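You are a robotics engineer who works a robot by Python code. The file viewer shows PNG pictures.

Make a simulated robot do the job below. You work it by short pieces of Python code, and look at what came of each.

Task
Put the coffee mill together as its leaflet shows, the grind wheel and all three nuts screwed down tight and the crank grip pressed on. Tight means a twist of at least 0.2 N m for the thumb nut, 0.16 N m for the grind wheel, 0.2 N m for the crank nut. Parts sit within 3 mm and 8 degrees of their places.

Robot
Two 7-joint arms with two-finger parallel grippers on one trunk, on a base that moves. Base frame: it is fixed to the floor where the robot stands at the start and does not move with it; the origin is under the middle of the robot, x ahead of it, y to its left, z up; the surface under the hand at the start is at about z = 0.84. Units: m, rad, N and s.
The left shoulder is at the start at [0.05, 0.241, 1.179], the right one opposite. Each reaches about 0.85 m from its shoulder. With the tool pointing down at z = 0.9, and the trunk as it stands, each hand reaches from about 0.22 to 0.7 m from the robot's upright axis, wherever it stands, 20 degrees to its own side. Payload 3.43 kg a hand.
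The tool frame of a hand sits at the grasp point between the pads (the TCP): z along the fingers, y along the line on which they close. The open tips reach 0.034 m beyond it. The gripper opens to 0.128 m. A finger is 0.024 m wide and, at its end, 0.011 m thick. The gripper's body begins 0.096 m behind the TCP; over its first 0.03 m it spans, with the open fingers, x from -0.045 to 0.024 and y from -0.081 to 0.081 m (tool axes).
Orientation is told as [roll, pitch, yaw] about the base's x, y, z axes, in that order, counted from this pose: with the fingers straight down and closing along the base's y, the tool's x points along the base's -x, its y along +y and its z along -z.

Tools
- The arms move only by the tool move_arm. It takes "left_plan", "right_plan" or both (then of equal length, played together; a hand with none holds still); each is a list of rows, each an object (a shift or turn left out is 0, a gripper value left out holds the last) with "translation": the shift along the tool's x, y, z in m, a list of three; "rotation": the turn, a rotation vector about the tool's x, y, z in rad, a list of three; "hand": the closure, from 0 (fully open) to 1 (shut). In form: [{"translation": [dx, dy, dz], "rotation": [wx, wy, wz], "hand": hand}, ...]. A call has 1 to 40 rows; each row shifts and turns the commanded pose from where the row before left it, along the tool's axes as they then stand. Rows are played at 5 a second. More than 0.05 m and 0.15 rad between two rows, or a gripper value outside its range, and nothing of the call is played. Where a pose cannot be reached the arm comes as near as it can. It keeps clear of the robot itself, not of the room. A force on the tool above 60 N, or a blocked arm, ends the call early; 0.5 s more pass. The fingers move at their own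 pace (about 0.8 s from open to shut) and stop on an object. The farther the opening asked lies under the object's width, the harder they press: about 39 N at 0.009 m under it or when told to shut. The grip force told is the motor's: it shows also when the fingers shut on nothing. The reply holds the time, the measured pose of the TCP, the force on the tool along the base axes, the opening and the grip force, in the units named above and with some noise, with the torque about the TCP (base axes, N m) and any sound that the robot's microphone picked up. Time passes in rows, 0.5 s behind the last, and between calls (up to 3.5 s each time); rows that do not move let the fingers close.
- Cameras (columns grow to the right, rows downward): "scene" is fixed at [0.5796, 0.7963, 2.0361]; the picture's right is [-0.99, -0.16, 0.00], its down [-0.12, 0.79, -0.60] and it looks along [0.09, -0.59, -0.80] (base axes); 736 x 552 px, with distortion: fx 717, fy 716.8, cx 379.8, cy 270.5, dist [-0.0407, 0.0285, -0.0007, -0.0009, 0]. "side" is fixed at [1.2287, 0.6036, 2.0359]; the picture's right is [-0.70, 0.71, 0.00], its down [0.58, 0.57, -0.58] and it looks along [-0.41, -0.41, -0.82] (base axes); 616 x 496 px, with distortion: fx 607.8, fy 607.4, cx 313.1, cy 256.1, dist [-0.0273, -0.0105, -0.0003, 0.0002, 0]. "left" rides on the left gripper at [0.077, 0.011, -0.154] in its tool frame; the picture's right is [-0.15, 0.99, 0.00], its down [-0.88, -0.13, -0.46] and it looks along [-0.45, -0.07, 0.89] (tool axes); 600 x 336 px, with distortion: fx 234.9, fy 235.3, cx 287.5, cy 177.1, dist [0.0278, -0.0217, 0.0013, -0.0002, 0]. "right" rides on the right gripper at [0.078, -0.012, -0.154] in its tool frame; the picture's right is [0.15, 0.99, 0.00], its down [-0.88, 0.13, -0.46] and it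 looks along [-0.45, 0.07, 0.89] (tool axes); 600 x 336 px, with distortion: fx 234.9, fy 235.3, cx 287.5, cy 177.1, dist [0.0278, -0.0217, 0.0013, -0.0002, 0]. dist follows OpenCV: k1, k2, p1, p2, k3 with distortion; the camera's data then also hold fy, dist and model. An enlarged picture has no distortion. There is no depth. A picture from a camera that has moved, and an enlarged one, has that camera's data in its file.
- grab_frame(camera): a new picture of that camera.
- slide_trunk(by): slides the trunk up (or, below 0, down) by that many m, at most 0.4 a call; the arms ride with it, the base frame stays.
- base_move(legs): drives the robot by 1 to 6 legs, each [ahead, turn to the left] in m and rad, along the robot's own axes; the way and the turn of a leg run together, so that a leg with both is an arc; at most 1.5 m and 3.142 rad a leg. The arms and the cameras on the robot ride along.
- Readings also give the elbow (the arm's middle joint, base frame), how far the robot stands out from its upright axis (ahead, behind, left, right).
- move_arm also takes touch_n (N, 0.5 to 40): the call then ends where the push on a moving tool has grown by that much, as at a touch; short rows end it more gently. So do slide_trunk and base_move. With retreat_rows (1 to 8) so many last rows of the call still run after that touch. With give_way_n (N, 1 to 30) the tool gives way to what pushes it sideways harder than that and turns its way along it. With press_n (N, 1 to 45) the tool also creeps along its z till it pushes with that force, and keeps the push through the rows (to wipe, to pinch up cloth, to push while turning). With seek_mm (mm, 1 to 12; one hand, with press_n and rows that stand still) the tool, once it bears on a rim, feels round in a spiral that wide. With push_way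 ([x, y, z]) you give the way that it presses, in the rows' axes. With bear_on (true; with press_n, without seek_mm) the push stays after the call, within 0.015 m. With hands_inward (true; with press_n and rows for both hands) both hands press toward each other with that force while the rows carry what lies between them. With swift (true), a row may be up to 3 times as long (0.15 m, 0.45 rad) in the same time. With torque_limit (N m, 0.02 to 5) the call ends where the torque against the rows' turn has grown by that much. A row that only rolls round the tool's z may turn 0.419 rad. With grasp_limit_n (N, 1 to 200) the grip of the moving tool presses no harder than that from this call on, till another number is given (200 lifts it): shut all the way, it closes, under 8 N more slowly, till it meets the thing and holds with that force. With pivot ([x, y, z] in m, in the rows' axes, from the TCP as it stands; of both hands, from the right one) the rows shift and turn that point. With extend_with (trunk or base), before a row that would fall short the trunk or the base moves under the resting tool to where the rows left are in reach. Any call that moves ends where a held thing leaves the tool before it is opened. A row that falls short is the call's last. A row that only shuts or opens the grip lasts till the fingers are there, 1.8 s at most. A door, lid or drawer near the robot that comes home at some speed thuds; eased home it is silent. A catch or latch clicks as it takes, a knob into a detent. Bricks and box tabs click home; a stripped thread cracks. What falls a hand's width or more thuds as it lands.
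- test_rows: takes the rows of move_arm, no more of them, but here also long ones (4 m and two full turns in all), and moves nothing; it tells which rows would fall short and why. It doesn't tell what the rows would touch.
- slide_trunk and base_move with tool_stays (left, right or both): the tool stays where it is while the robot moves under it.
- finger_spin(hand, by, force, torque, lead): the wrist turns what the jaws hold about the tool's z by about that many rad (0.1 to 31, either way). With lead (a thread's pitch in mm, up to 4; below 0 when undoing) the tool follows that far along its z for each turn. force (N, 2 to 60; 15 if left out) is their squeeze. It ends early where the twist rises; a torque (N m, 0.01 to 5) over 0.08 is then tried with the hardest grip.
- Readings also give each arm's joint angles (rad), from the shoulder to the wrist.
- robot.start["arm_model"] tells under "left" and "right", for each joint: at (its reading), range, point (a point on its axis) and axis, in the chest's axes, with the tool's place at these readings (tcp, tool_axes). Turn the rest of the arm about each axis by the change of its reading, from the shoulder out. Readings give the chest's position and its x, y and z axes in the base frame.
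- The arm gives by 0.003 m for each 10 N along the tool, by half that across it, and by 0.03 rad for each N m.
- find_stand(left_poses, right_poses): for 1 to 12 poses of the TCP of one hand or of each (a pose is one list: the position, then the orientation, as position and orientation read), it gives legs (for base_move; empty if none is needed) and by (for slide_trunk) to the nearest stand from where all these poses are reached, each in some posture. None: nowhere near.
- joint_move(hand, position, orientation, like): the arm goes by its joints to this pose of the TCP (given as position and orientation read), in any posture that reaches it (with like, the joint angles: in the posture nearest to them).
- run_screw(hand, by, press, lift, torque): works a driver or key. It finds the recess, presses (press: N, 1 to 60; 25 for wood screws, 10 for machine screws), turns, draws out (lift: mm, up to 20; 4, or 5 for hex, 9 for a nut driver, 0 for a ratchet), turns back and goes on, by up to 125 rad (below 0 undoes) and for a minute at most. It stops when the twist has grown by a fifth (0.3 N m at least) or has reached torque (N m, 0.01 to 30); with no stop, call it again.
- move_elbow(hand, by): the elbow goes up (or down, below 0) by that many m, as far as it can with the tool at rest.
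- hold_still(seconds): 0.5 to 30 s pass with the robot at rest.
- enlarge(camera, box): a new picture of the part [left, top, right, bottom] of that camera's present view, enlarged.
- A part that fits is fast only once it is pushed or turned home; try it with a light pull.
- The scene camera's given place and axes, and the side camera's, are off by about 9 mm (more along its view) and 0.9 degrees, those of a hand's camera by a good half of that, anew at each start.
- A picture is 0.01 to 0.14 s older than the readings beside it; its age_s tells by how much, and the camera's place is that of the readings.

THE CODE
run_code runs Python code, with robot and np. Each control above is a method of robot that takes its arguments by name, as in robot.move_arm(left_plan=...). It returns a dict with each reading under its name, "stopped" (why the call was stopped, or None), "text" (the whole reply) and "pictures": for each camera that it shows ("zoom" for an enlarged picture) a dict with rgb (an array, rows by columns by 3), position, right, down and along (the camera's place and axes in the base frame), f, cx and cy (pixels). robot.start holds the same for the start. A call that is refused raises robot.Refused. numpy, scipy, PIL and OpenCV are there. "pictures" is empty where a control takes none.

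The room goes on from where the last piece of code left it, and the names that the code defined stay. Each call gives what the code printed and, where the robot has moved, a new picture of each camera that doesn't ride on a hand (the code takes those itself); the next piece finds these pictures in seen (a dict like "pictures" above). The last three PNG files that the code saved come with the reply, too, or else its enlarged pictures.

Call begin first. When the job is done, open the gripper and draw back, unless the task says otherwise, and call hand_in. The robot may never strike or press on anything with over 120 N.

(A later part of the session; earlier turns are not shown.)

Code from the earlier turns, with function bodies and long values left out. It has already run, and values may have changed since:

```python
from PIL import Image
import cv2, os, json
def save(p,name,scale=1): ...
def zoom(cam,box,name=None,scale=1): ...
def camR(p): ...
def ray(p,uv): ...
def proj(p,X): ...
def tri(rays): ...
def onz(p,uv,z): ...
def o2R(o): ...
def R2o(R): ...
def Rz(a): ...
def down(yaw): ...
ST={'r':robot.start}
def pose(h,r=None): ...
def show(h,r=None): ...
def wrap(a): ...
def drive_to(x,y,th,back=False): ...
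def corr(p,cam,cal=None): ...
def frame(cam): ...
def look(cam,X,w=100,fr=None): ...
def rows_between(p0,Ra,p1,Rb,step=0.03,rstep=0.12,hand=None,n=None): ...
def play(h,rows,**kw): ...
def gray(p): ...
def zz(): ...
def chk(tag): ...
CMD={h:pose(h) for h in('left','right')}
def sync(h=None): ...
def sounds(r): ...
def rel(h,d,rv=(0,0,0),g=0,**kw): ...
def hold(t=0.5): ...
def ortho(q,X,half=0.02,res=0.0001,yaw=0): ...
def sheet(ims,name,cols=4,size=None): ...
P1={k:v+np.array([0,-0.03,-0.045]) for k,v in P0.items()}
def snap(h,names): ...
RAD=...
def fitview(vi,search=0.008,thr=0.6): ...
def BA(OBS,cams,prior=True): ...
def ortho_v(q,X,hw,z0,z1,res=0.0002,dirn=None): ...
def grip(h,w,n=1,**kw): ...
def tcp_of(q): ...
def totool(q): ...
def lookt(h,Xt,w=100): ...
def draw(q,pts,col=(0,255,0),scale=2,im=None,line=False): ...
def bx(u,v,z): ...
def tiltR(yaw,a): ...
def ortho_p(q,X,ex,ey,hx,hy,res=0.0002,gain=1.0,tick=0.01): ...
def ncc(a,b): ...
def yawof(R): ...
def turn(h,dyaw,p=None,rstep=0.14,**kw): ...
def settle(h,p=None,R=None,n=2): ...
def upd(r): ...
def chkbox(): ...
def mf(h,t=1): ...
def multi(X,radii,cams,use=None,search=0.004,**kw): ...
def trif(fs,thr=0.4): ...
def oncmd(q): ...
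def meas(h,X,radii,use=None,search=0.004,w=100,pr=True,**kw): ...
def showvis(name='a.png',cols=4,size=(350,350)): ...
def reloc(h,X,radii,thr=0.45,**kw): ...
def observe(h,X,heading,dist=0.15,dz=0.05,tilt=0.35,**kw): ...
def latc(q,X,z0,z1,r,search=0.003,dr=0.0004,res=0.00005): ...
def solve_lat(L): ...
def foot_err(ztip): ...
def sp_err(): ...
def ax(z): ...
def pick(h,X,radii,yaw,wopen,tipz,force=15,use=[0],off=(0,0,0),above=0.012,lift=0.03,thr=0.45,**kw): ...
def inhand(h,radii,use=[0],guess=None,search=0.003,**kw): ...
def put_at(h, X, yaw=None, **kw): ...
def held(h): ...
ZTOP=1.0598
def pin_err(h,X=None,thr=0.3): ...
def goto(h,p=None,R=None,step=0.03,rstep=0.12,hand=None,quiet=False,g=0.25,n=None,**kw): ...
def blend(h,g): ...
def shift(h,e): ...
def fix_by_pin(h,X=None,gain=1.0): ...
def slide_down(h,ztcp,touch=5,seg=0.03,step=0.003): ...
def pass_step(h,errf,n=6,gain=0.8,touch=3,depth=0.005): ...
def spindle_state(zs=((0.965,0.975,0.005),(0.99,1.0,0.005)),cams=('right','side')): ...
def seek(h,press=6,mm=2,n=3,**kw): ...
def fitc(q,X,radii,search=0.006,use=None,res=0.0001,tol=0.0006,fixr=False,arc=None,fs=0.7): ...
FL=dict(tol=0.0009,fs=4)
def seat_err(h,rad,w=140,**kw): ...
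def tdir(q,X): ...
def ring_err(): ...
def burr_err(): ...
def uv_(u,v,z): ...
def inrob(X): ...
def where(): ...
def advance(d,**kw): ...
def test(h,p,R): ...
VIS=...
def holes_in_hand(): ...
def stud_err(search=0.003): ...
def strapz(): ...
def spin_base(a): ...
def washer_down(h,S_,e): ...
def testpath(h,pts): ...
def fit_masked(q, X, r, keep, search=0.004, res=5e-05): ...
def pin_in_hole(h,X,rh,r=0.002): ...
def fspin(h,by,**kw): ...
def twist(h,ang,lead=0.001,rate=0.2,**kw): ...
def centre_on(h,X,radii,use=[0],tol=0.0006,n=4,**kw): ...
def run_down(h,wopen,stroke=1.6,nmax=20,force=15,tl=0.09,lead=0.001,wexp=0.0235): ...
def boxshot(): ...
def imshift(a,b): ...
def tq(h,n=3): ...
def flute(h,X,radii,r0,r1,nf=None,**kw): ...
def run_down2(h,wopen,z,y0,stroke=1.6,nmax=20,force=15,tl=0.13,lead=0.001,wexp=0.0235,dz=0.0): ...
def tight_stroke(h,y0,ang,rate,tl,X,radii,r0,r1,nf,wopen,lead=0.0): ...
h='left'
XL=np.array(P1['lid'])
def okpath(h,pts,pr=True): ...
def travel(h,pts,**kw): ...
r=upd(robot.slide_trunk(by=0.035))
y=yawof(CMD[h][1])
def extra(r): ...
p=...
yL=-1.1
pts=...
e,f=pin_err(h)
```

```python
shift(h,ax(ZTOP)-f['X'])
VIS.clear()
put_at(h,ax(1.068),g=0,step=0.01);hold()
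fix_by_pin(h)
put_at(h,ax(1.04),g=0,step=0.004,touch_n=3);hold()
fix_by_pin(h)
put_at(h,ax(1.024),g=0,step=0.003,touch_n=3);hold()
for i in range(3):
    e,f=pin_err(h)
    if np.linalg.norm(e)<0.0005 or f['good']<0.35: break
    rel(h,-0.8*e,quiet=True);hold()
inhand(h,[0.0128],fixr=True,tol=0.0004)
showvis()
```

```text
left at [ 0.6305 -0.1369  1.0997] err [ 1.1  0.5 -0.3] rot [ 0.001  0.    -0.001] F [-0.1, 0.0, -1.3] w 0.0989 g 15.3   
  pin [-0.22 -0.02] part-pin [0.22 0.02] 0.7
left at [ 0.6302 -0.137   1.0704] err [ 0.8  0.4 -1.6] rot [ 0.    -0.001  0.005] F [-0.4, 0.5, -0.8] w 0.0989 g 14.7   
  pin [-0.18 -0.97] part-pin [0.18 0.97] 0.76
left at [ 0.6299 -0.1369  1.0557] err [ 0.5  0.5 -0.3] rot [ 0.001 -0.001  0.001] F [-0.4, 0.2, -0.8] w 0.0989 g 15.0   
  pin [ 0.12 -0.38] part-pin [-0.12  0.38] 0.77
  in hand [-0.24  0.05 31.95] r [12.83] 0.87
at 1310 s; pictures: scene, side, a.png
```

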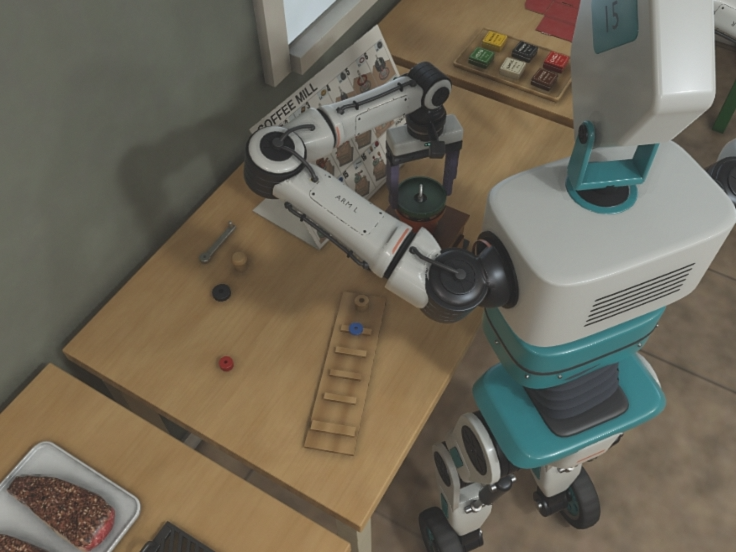

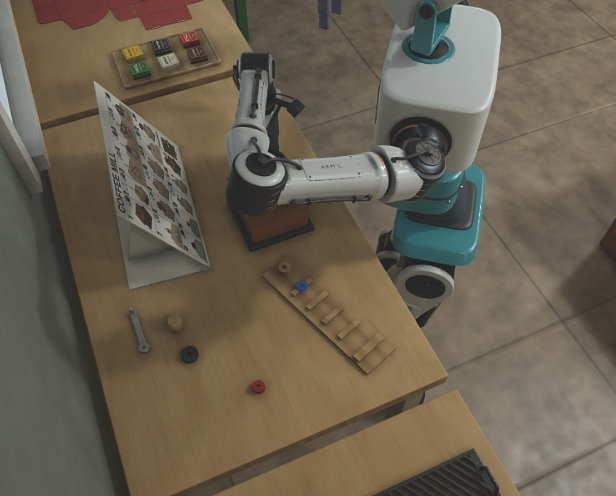

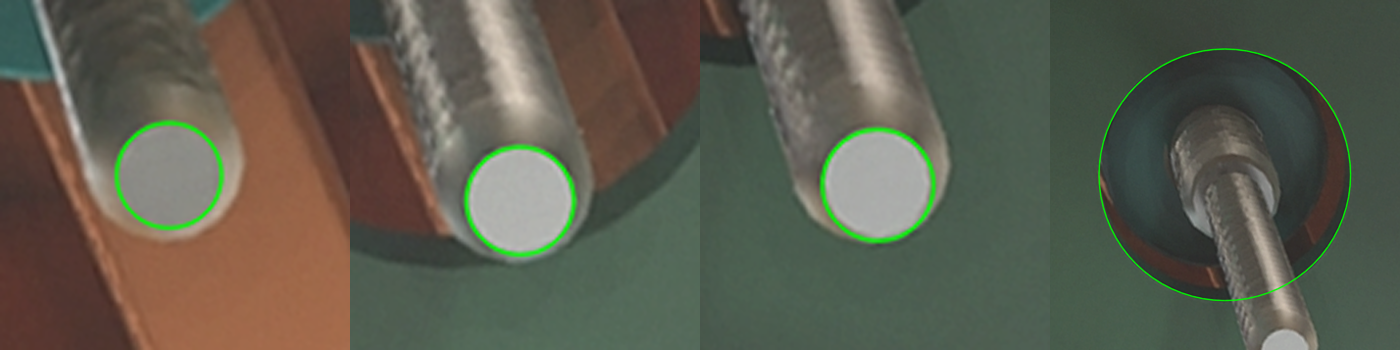

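```python
r=rel(h,[0,-0.0005,-0.016],step=0.001,touch_n=2.5);hold();print('floor',held(h));mf(h)
VIS.clear();inhand(h,[0.0128],fixr=True,tol=0.0004);e,f=pin_err(h)
q=look('scene',ax(1.015),90);VIS.append(np.asarray(q['rgb']).astype(np.uint8))
showvis(size=(480,480))
```

```text
left at [ 0.6297 -0.1373  1.0434] err [0.3 0.6 3.4] rot [-0.    -0.     0.001] F [-0.8, -0.7, 0.7] w 0.0989 g 15.2 STOP stopped in row 16 (left hand): the force on the tool changed by as much as  
floor [ 0.6296 -0.138   1.0115]
left mean F [0.21, -0.12, 0.3] T [0.06, -0.05, -0.02] []
  in hand [-2.09  0.38 31.95] r [12.94] 0.41
  pin [0.92 0.12] part-pin [ 0.18 -2.  ] 0.81
at 1315 s; pictures: scene, side, a.png
```

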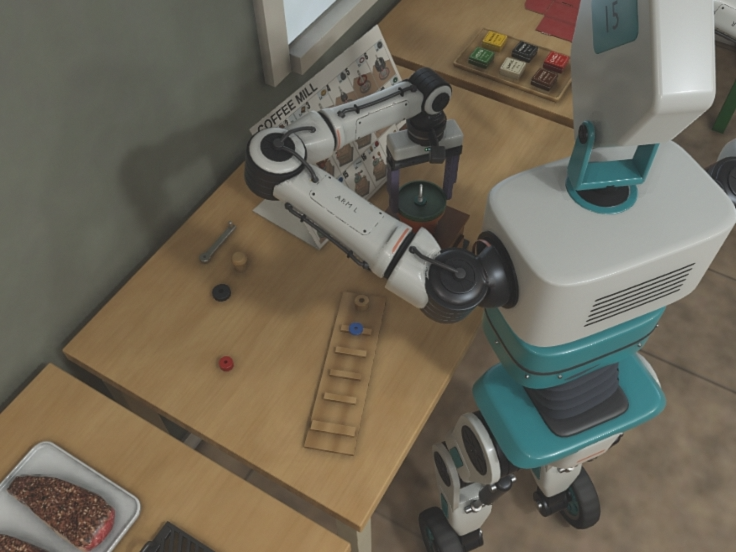

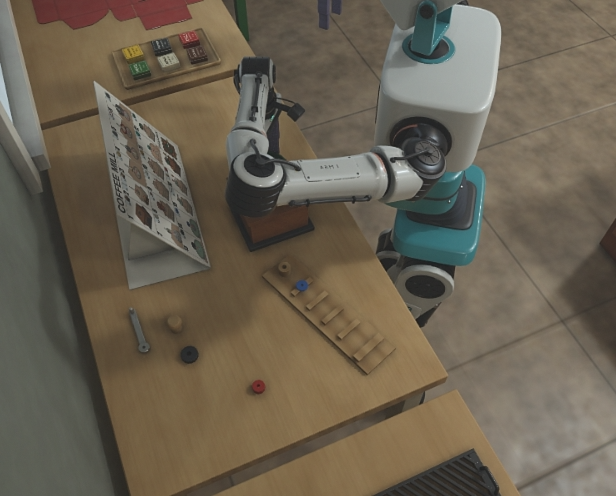

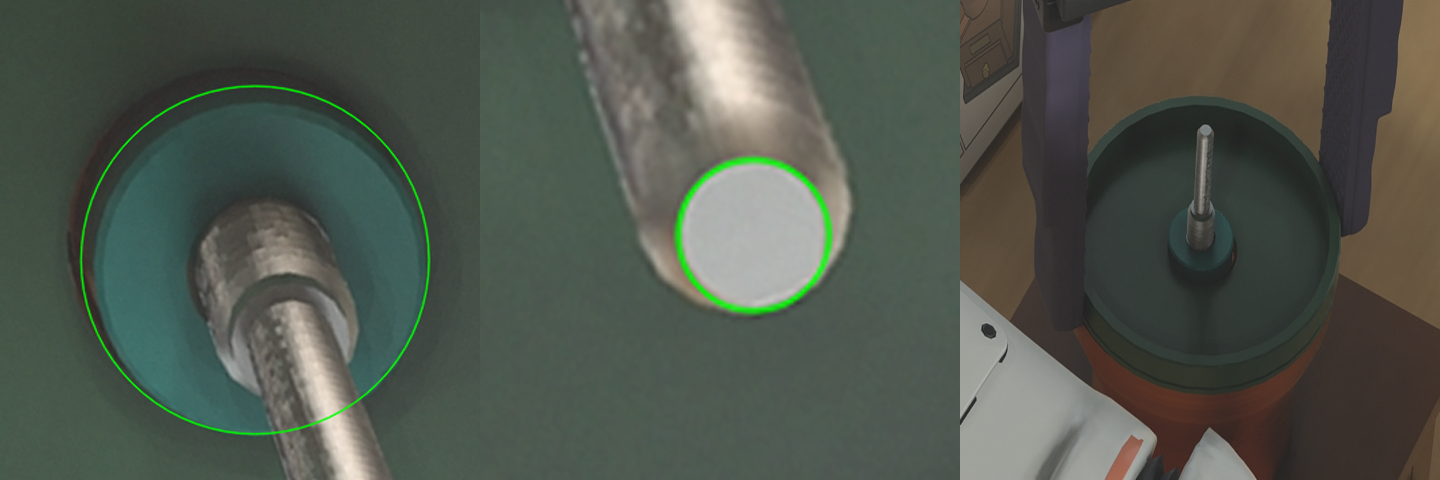

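```python
grip(h,0.116);hold()
rel(h,[0,0,0.03],step=0.006,quiet=True);goto(h,ax(1.115),quiet=True)
XW=np.array(P1['wheel']);print(XW)
grip(h,0.052)
pts=[(uv_(0.72,0.24,1.115),down(yL)),(uv_(0.80,0.35,1.05),down(-0.7)),([XW[0],XW[1],0.97],down(-0.3))]
print(travel(h,pts));hold()
VIS.clear()
fs=[]
for c in ['scene','side']:
    q=look(c,ax(1.02),100);f=fitc(q,ax(1.0205),[0.046,0.0495],search=0.004,res=0.0002,tol=0.001,fs=2);fs.append(f);print(c,f['X'],f['r'],f['good']);VIS.append(f['vis']);VIS.append(np.asarray(q['rgb']).astype(np.uint8))
trif(fs,0.2)
f=meas(h,XW,RAD['wheel'],use=[0],search=0.006,**FL)
q=look('scene',XW,40);VIS.append(ortho_v(q,XW,0.025,0.81,0.88,0.0001))
showvis(cols=3,size=(480,480));save(frame(h),'l.png',2)
```

```text
[1.0124 0.0198 0.8535]
18 every row is in reach
left at [1.0112 0.0223 0.9698] err [-1.2  2.5 -0.2] rot [-0.    -0.004 -0.004] F [-0.4, -0.4, -1.2] w 0.052 g 0.0   
True
scene [ 0.6287 -0.1385  1.0205] [0.0459 0.0494] 0.8916666666666667
side [ 0.6279 -0.1381  1.0205] [0.0459 0.0494] 0.8583333333333333
  tri [ 0.6286 -0.1372  1.0218] [0.08 0.08]
  meas [1.0123 0.019  0.8535] d [-0.11 -0.81] r [5.14] 0.93
at 1330 s; pictures: scene, side, a.png, l.png
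```

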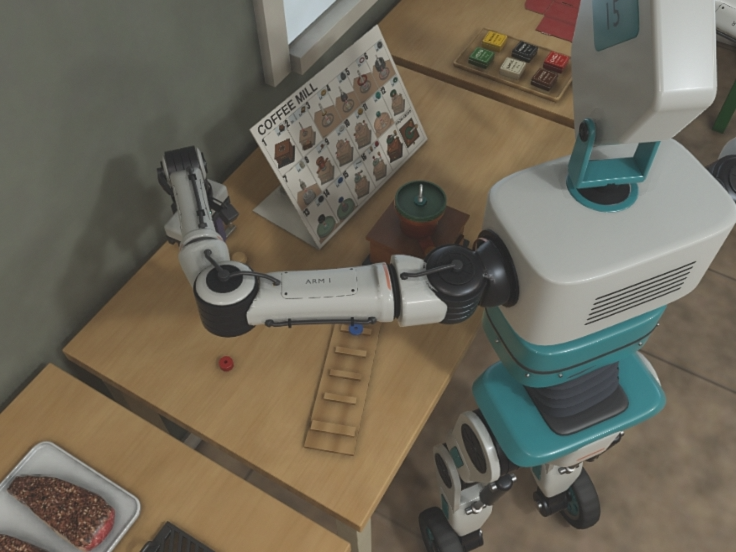

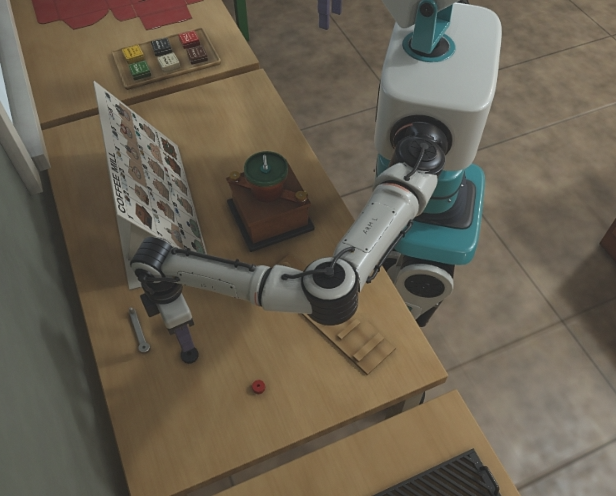

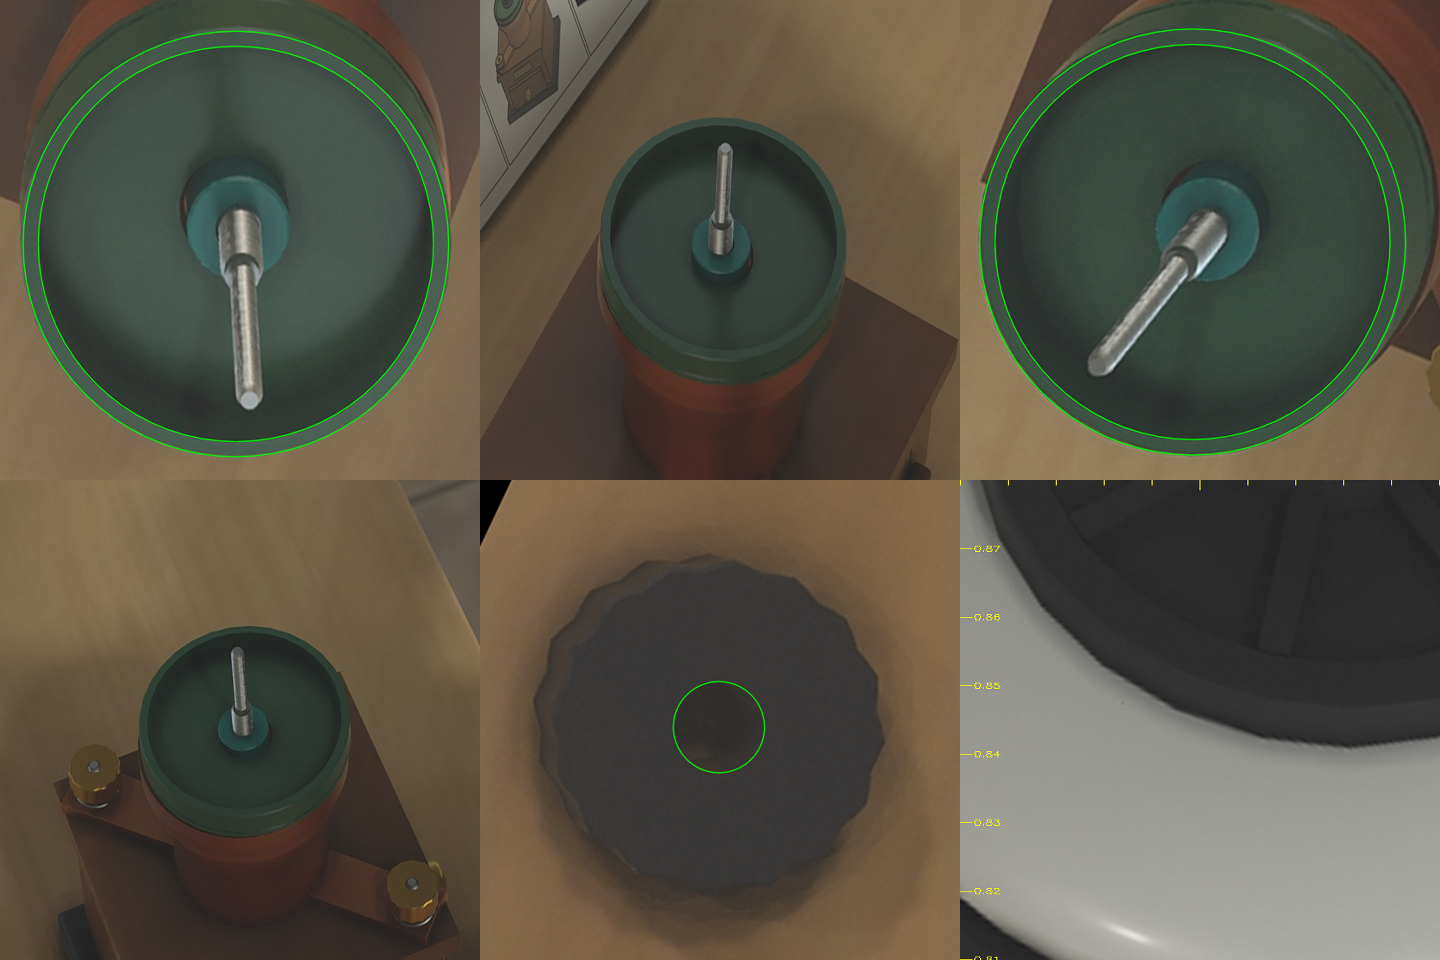

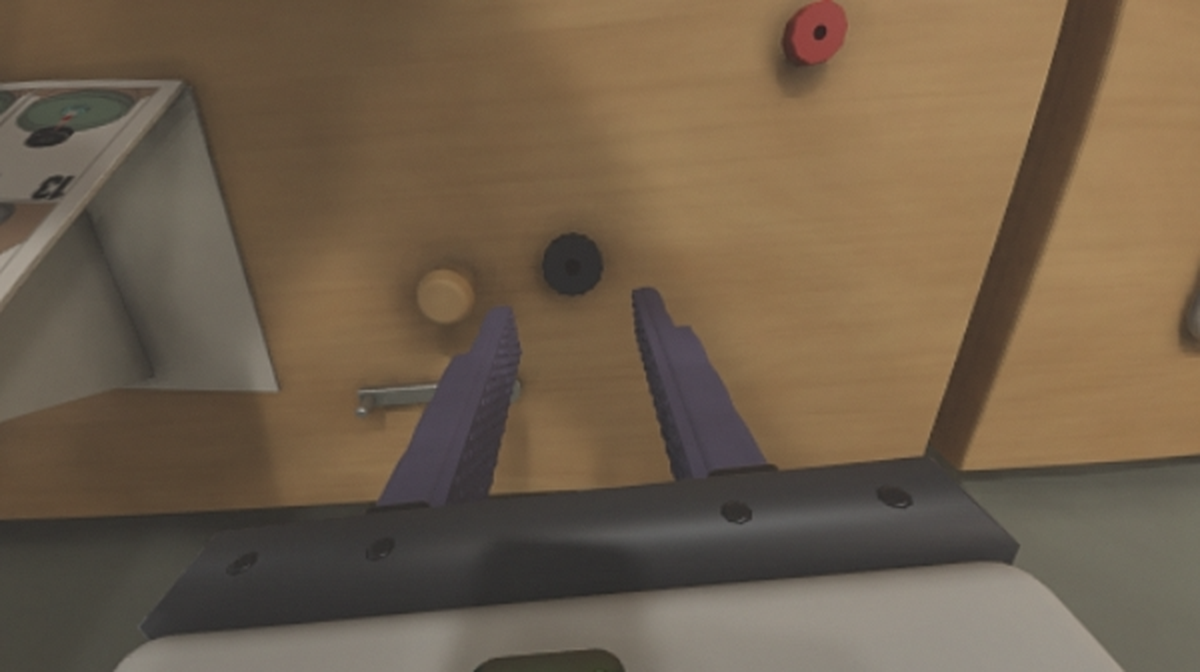

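```python
VIS.clear()
pick(h,XW,RAD['wheel'],-0.3,0.052,0.8448,force=20,**FL)
showvis()
```

```text
left at [1.0117 0.021  0.8993] err [-0.7  1.2  1.8] rot [ 0.002 -0.005  0.005] F [-0.2, -1.0, 0.5] w 0.052 g 0.0   
  meas [1.0124 0.0203 0.8535] d [-0.02  0.47] r [5.16] 0.98
left at [1.0136 0.021  0.877 ] err [1.2 1.2 0.2] rot [ 0.002 -0.001  0.003] F [0.1, -0.1, -0.2] w 0.052 g 0.0   
  meas [1.0119 0.0184 0.8535] d [-0.46 -1.43] r [5.17] 0.97
  meas [1.0126 0.0206 0.8535] d [0.25 0.78] r [5.17] 0.99
  meas [1.0126 0.0205 0.8535] d [0.22 0.7 ] r [5.18] 0.96
gripped 0.0372 17.4 [-0.19, 0.3, 0.2]
left at [1.0124 0.0207 0.9072] err [0.  0.9 0.4] rot [ 0.001 -0.003  0.003] F [-0.1, 0.8, 0.5] w 0.0372 g 18.0   
  in hand [-0.04  0.04 23.31] r [5.23] 0.9
at 1341 s; pictures: scene, side, a.png
```

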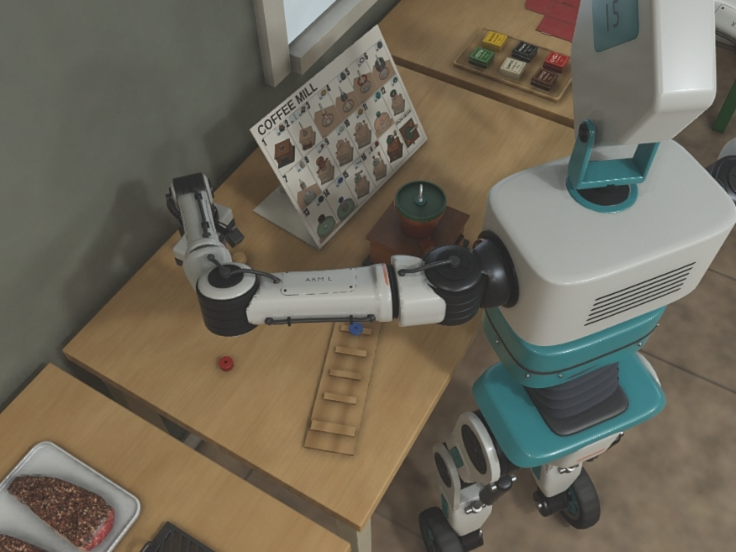

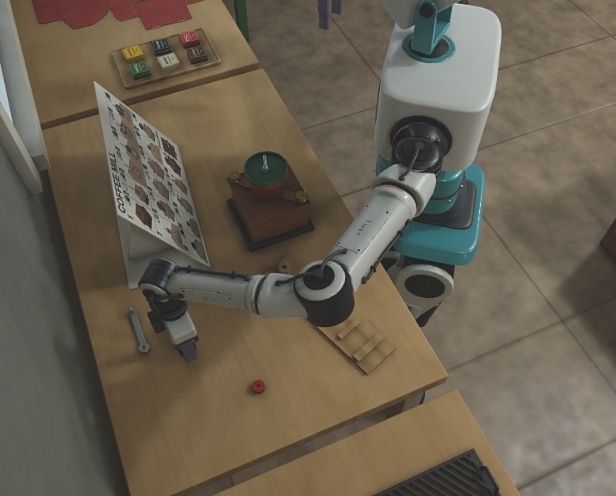

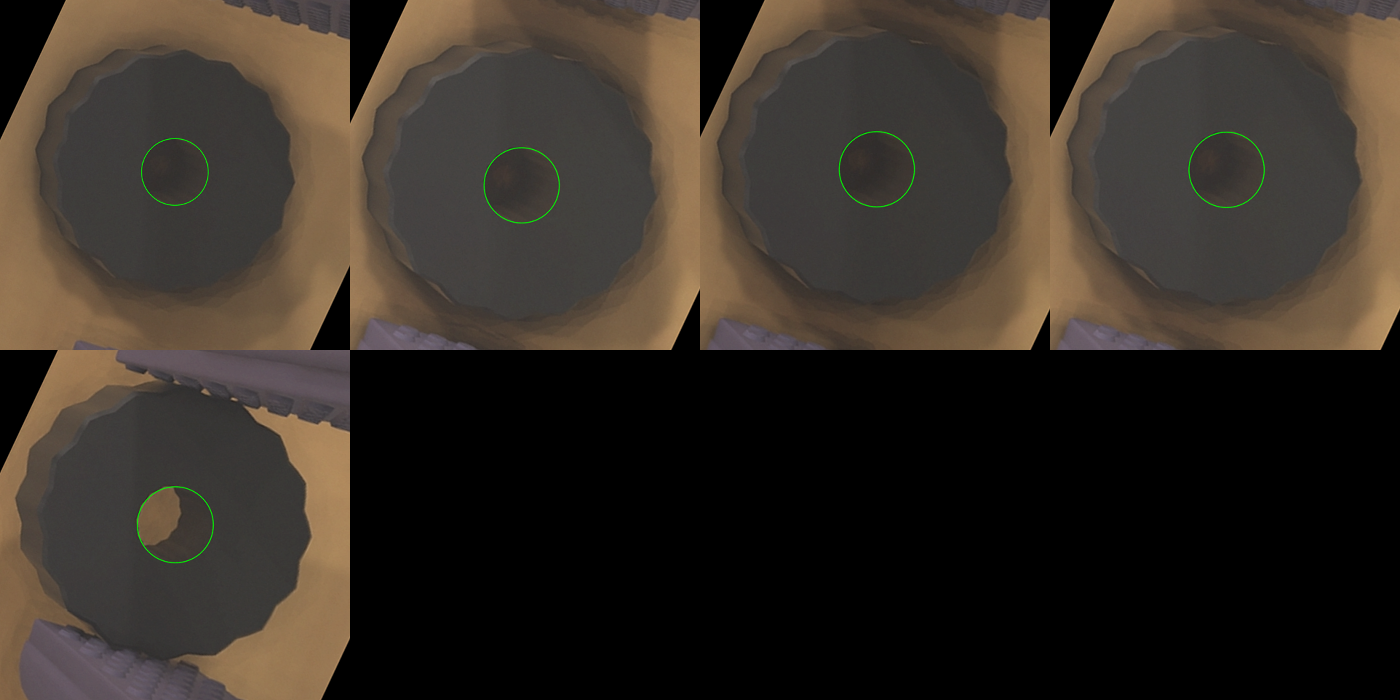

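```python
yW=-1.1
d=Rz(yW)@[0.014,0,0]
pts=[([XW[0]-0.01,XW[1],1.0],down(-0.3)),(uv_(0.80,0.35,1.07),down(-0.7)),(uv_(0.72,0.24,1.115),down(yW)),(ax(1.115)+d,down(yW))]
assert travel(h,pts);hold()
VIS.clear();inhand(h,RAD['wheel'],**FL)
f=meas(h,ax(ZTOP),[0.002],search=0.004,tol=0.0003,fixr=True)
assert f['good']>0.45
shift(h,ax(ZTOP)-f['X'])
put_at(h,ax(1.078),g=0,step=0.005);hold()
r=put_at(h,ax(1.055),g=0,step=0.002,touch_n=3);hold()
e,f=pin_err(h)
showvis()
```

```text
20 every row is in reach
left at [ 0.6364 -0.1481  1.114 ] err [ 0.4  2.  -1. ] rot [-0.     0.002  0.   ] F [-0.8, 0.7, 0.1] w 0.0372 g 17.3   
  in hand [-0.08  0.15 23.31] r [5.24] 1.0
  meas [ 0.6301 -0.1377  1.0598] d [ 0.46 -0.12] r [1.94] 0.79
left at [ 0.6298 -0.1367  1.0993] err [ 0.4  0.9 -2. ] rot [-0.002  0.001  0.002] F [1.1, 0.6, -0.5] w 0.0372 g 17.5   
left at [ 0.6301 -0.1372  1.0793] err [0.7 0.4 1. ] rot [0.001 0.002 0.   ] F [-0.7, -0.9, 0.0] w 0.0372 g 17.3   
  pin [0.1  0.74] part-pin [-0.1  -0.74] 0.73
at 1354 s; pictures: scene, side, a.png
```

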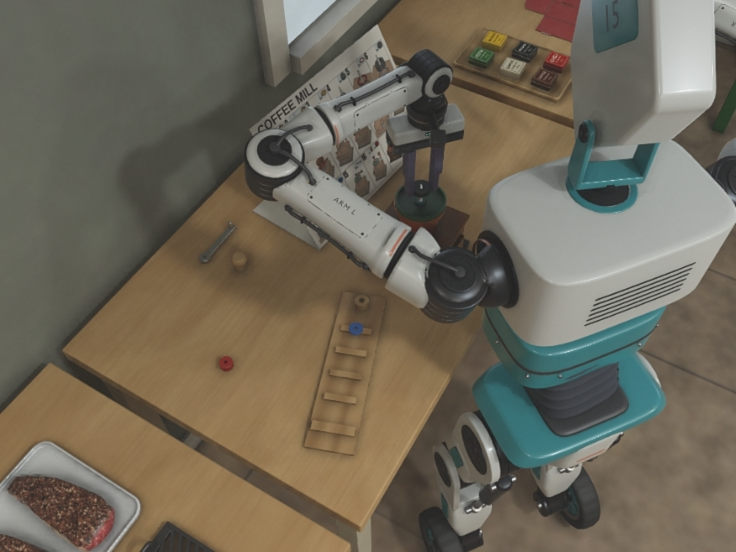

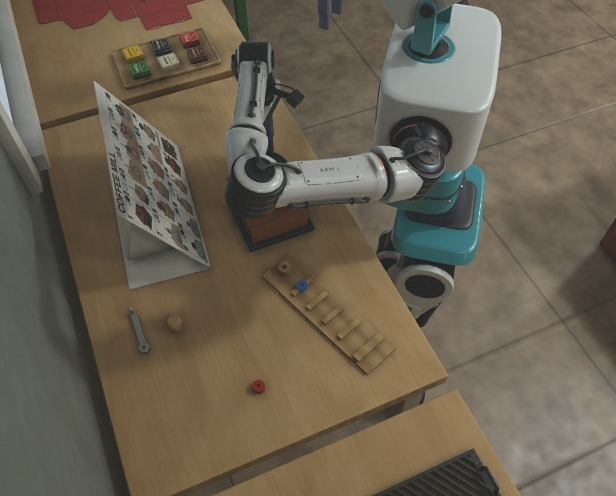

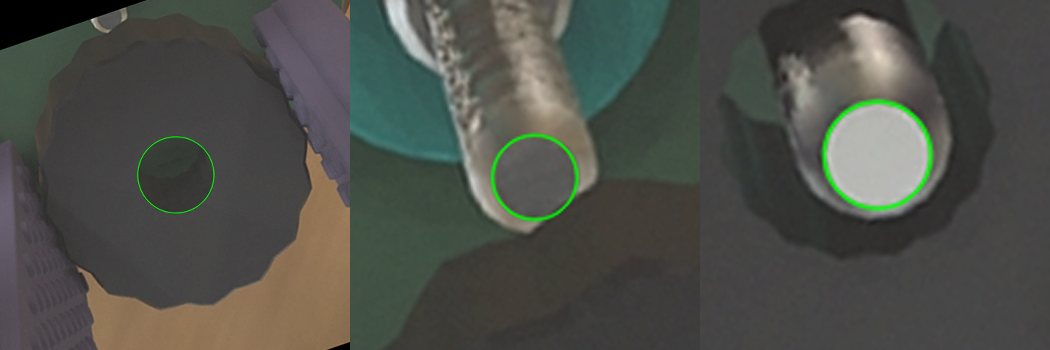

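```python
shift(h,ax(ZTOP)-f['X'])
VIS.clear()
r=put_at(h,ax(1.044),g=0,step=0.002,touch_n=3);hold()
fix_by_pin(h)
r=put_at(h,ax(1.029),g=0,step=0.001,touch_n=2.5);hold()
print('top',held(h),'bottom',held(h)[2]-0.0118);mf(h);e,f=pin_err(h)
q=look('scene',ax(1.03),45);VIS.append(ortho_v(q,ax(1.03),0.035,0.995,1.065,0.00015))
showvis(size=(460,460))
```

```text
left at [ 0.6306 -0.1366  1.0675] err [1.2 1.  0.2] rot [0.    0.003 0.   ] F [0.7, 0.0, -0.1] w 0.0372 g 17.3   
  pin [-0.61 -0.36] part-pin [0.61 0.36] 0.67
left at [ 0.6304 -0.1366  1.0581] err [1.  1.  5.8] rot [0.001 0.002 0.   ] F [0.6, 0.0, 0.4] w 0.0372 g 17.3 STOP stopped in row 13 (left hand): the force on the tool changed by as much as  
top [ 0.6298 -0.1375  1.0348] bottom 1.0230421839639736
left mean F [0.14, -0.46, 0.78] T [-0.01, -0.06, 0.01] []
  pin [ 0.36 -0.16] part-pin [-0.13  0.3 ] 0.63
at 1361 s; pictures: scene, side, a.png
```

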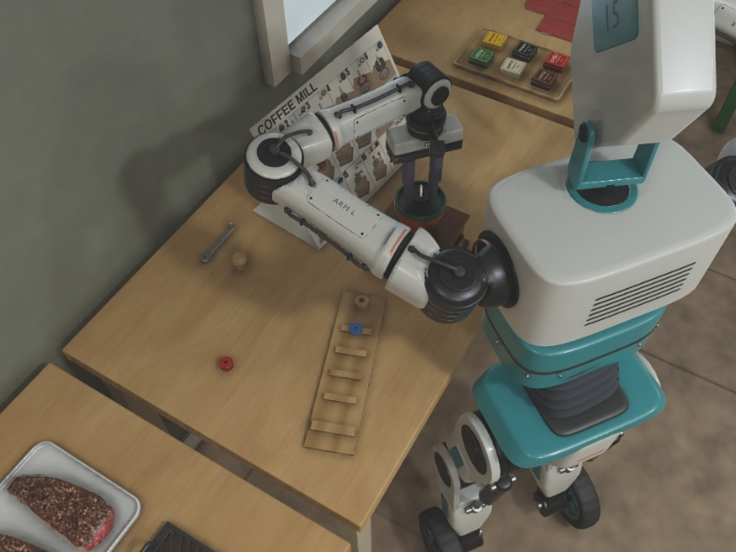

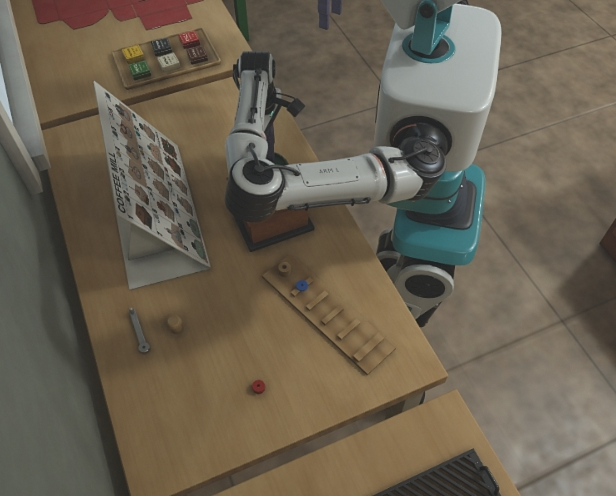

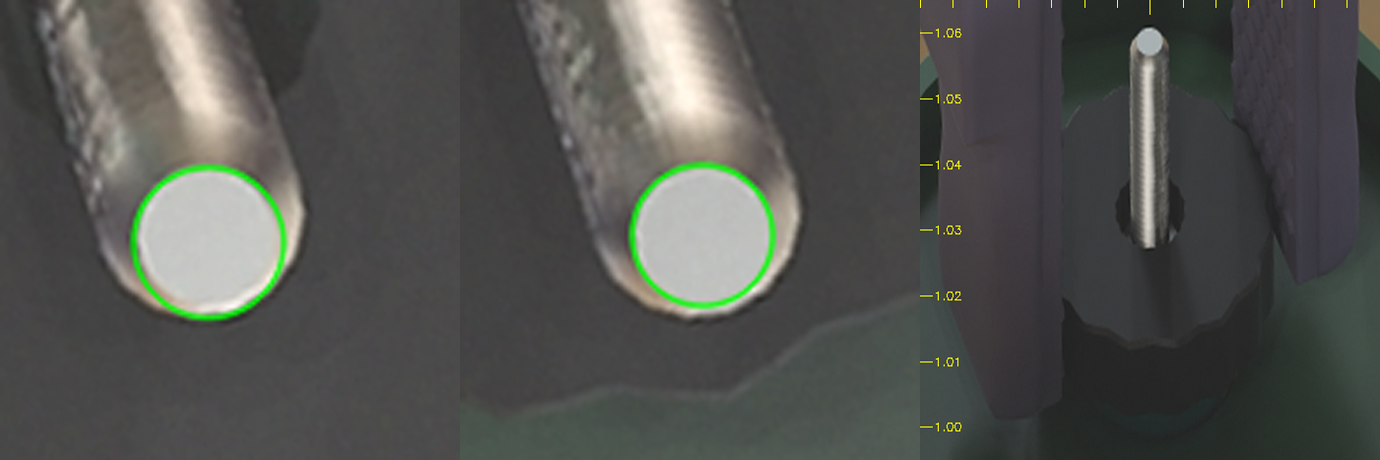

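```python
VIS.clear()
rel(h,[0,0,-0.0007],quiet=True);mf(h)
r,a=twist(h,1.6,0.0015,torque_limit=0.12);print(a,r['stopped'],extra(r));show(h)
grip(h,0.047);hold();goto(h,CMD[h][0]+[0,0,0.0007],down(-1.1),g=0);hold()
def wtop(z0):
    # height of the wheel's top: its outline must be centred on the spindle's tip
    q=oncmd(look(h,ax(z0),130));fp=fitc(q,ax(ZTOP),[0.002],search=0.0025,tol=0.0003,fixr=True)
    fw=fitc(q,ax(z0),[0.0187],search=0.004,**FL);VIS.append(fw['vis'])
    o=q['position'];d=fw['X']-o;t=((fp['X']-o)[:2]@d[:2])/(d[:2]@d[:2]);P=o+t*d
    print('  wheel top z',round(P[2],4),'side',np.round((P-fp['X'])[:2]*1000,2),'tip',fp['X'],round(fp['good'],2),round(fw['good'],2),np.round(fw['r']*1000,2));return P[2]
wtop(1.0335)
for i in range(2):
    goto(h,None,down(-0.3),g=0,quiet=True)
    grip(h,0,grasp_limit_n=15);hold();w=ST['r'][h+'_width']
    rel(h,[0,0,-0.0006],quiet=True);F=np.array(hold()[h+'_mean force'])
    r,a=twist(h,2.4,0.0015,torque_limit=0.12);print(i,w,F,round(a,2),r['stopped'],extra(r),r[h+'_torque'],r[h+'_contact_force'],r[h+'_position'])
    if r['stopped']: break
    grip(h,0.047);goto(h,CMD[h][0]+[0,0,0.0006],down(-1.1),rstep=0.14,g=0,quiet=True);hold();wtop(1.033)
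showvis(size=(460,460))
```

```text
left mean F [0.2, -0.15, 0.48] T [-0.01, -0.02, 0.0] []
1.6 None []
left p [ 0.6302 -0.1367  1.058 ] o [ 0.    -0.001 -2.704] F [0.2, 0.1, 1.9] T [-0.04, 0.0, 0.01] w 0.0372 g 17.8 stop None
left at [ 0.6299 -0.1368  1.0563] err [ 0.2  0.7 -1.5] rot [0.001 0.003 0.   ] F [-0.1, 1.0, 0.1] w 0.0469 g 0.2   
  wheel top z 1.0333 side [0.07 0.02] tip [ 0.6294 -0.1388  1.0598] 0.72 0.72 [18.35]
0 0.0373 [-0.38  0.53 -0.05] 2.4 None [] [-0.01, 0.02, -0.03] [0.0, 0.2, 0.1] [0.6304, -0.1371, 1.0561]
  wheel top z 1.0336 side [0.12 0.04] tip [ 0.6299 -0.1383  1.0598] 0.62 0.7 [18.44]
1 0.037 [-0.28 -0.72 -0.13] 2.4 None [] [0.0, -0.05, 0.02] [-0.4, 0.0, 3.2] [0.6307, -0.1375, 1.0551]
  wheel top z 1.0329 side [-0.08 -0.03] tip [ 0.6301 -0.1385  1.0598] 0.69 0.67 [18.58]
at 1391 s; pictures: scene, side, a.png
```

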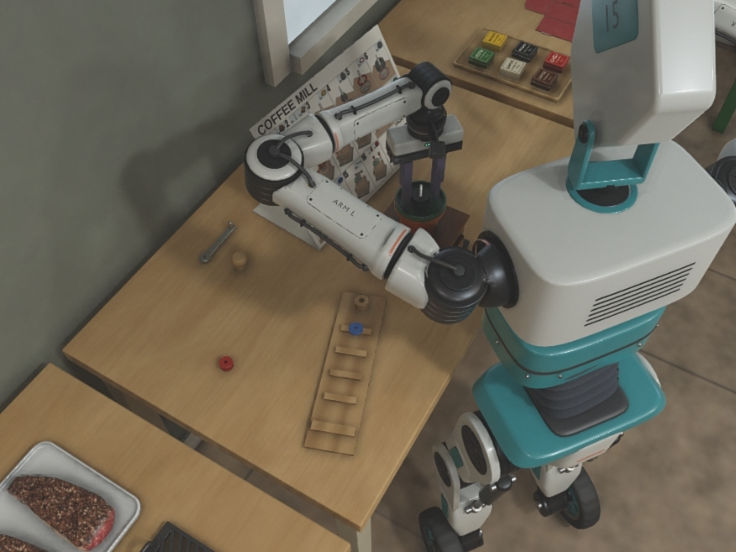

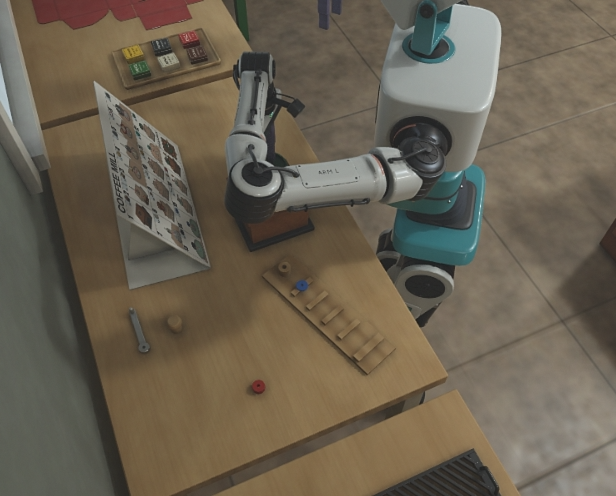

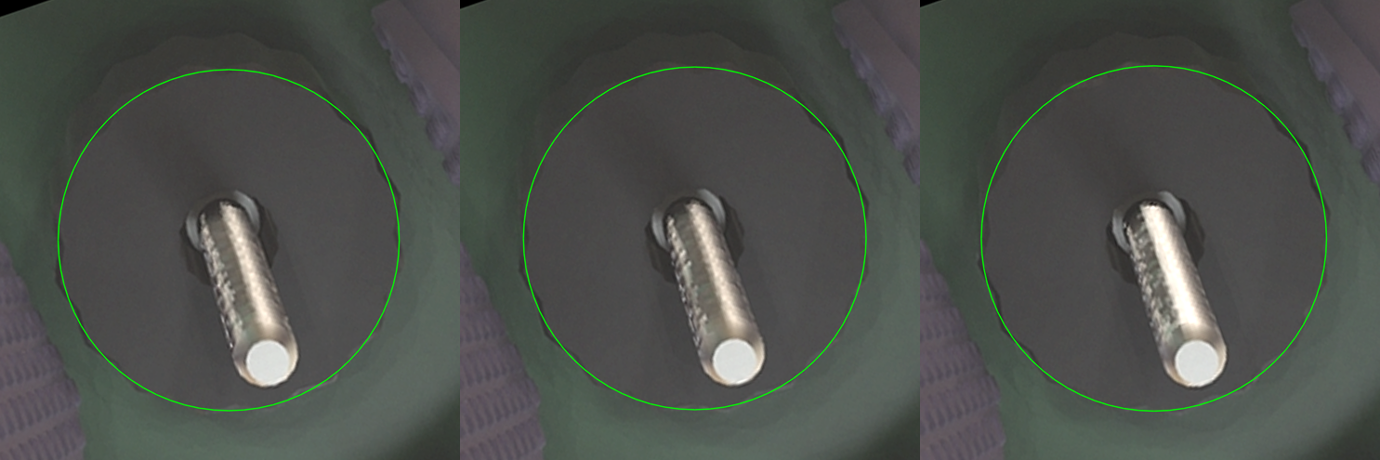

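```python
VIS.clear()
goto(h,[*CMD[h][0][:2],1.0538],down(-0.3),g=0,quiet=True)
print(run_down2(h,0.047,1.0538,-0.3,stroke=2.4,nmax=4,tl=0.12,lead=0.0015,wexp=0.0372))
grip(h,0.047);goto(h,None,down(-1.1),g=0,quiet=True);hold();wtop(1.031)
showvis(size=(460,460))
```

```text
0 w 0.0371 F [ 0.02  0.25 -0.11] turned 2.4 z 1.0521 T [0.04, 0.01, 0.01] F [-0.6, 0.1, 0.3]  
1 w 0.0365 F [0.   0.29 0.09] turned 2.4 z 1.0535 T [0.02, -0.01, 0.01] F [0.5, 0.3, 3.4]  
2 w 0.036 F [ 0.12 -0.15  0.24] turned 2.4 z 1.0549 T [0.04, -0.01, 0.02] F [0.2, 0.1, 1.8]  
3 w 0.0356 F [-0.4  -0.25  0.15] turned 2.4 z 1.0547 T [-0.04, 0.03, 0.01] F [-0.3, -0.6, -0.2]  
(9.6, False)
  wheel top z 1.0334 side [0.06 0.02] tip [ 0.6295 -0.1371  1.0598] 0.72 0.79 [18.58]
at 1434 s; pictures: scene, side, a.png
```

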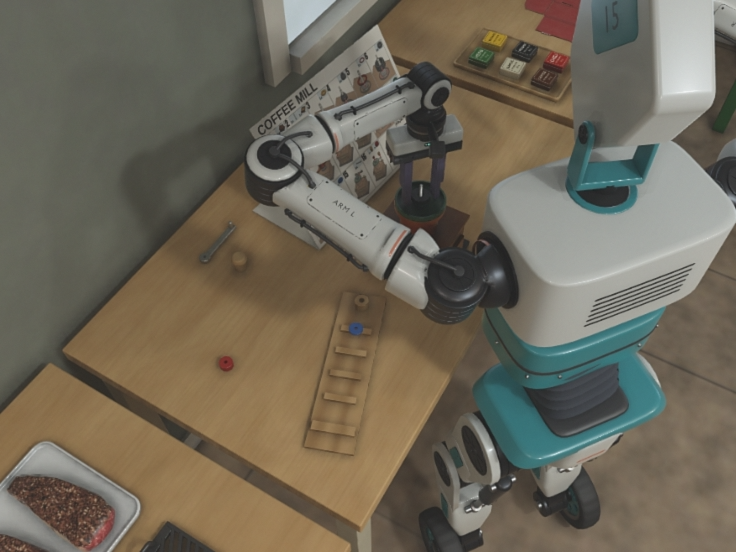

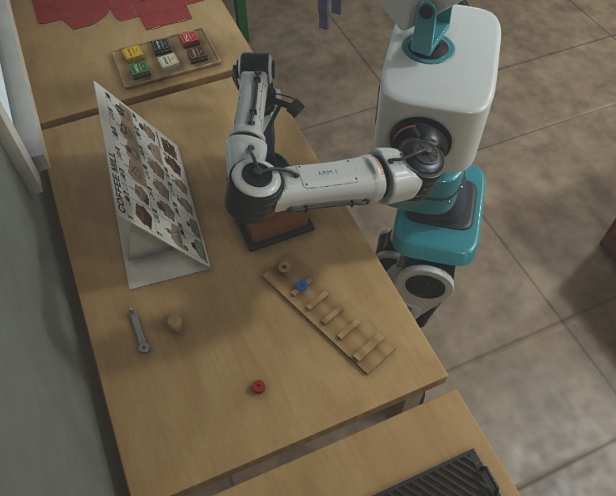

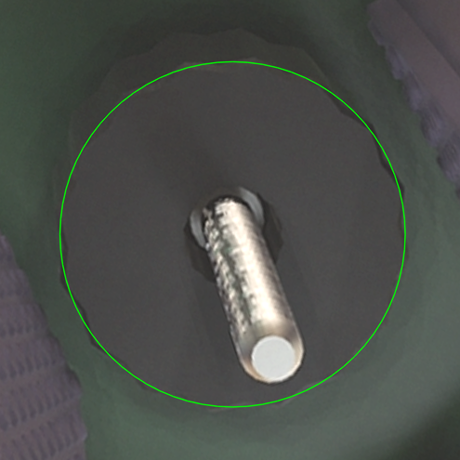

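```python
VIS.clear()
goto(h,[*CMD[h][0][:2],1.0563],down(-0.3),g=0,quiet=True)
grip(h,0,grasp_limit_n=20);hold();z0=np.mean([ (hold(),pose(h)[0])[1] for i in range(2)],0);print(z0)
r=seek(h,6,1.2);F=mf(h);print(pose(h)[0])
r,a=twist(h,2.4,0.0,torque_limit=0.12,press_n=6);print(a,r['stopped'],extra(r));show(h)
grip(h,0.047);hold();sync(h);CMD[h]=(CMD[h][0],down(yawof(CMD[h][1])))
goto(h,None,down(-1.1),g=0,quiet=True);hold();wtop(1.032)
showvis(size=(460,460))
```

```text
[ 0.6294 -0.1364  1.0556]
seek [-0.2  1.2 -0.9] None ['the left tool went since the first touch: [0.0003, 0.0001, -0.0001]'] F [-0.8, 0.9, 5.7]
left mean F [-0.55, 0.5, 6.37] T [0.06, 0.09, 0.02] []
[ 0.6295 -0.1363  1.0554]
2.4 None []
left p [ 0.6309 -0.1373  1.0567] o [-0.001  0.001 -2.695] F [-0.6, 1.5, 5.9] T [0.12, 0.0, 0.02] w 0.0347 g 19.7 stop None
  wheel top z 1.0329 side [0.15 0.05] tip [ 0.6309 -0.1398  1.0598] 0.64 0.75 [18.75]
at 1465 s; pictures: scene, side, a.png
```

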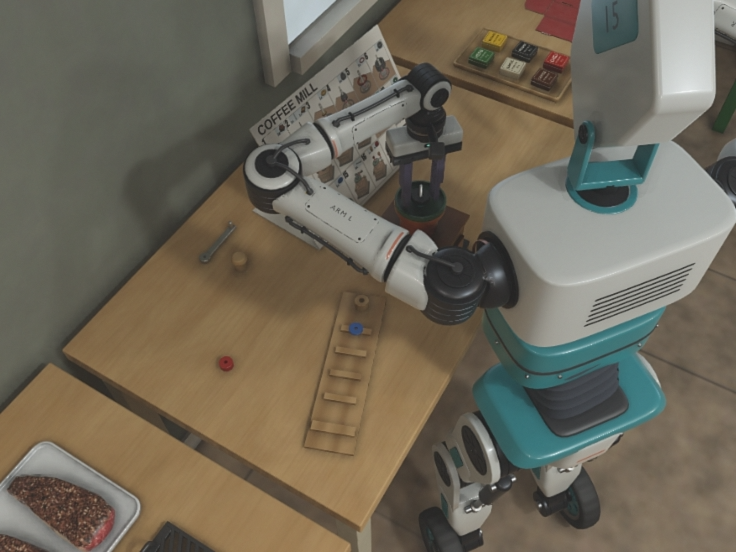

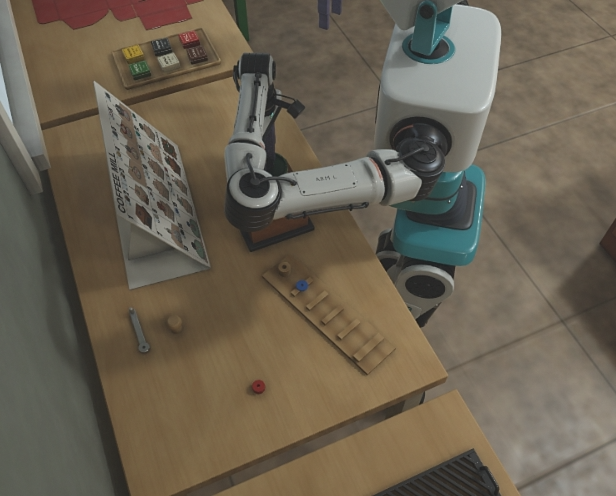

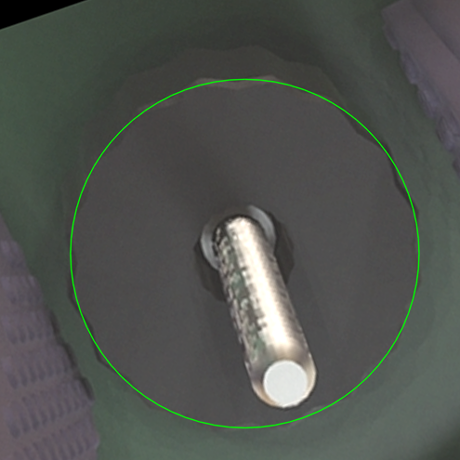

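```python
VIS.clear()
def spshot():
    q=oncmd(look(h,ax(1.048),70));fp=fitc(q,ax(ZTOP),[0.002],search=0.003,tol=0.0003,fixr=True)
    a=ortho_v(q,fp['X'],0.006,1.026,1.068,0.00005)
    q2=look('scene',ax(1.048),30);b=ortho_v(q2,ax(1.0),0.006,1.026,1.068,0.00005)
    c=cv2.resize(ortho(q,fp['X'],0.004,0.00002),(241,241));c=np.vstack([c,np.zeros((a.shape[0]-241,241,3),np.uint8)])
    return np.hstack([a,b[:a.shape[0]]]),c[:241]
S=[spshot()]
for ang in [1.5,1.5]:
    grip(h,0,grasp_limit_n=15);hold();twist(h,ang,0.0);grip(h,0.047);goto(h,None,down(-1.1),g=0,quiet=True);hold();S.append(spshot())
Image.fromarray(np.hstack([s[0] for s in S])).save('a.png');Image.fromarray(cv2.resize(np.hstack([s[1] for s in S]),None,fx=2,fy=2,interpolation=cv2.INTER_CUBIC)).save('b.png')
```

```text
at 1481 s; pictures: scene, side, a.png, b.png
```

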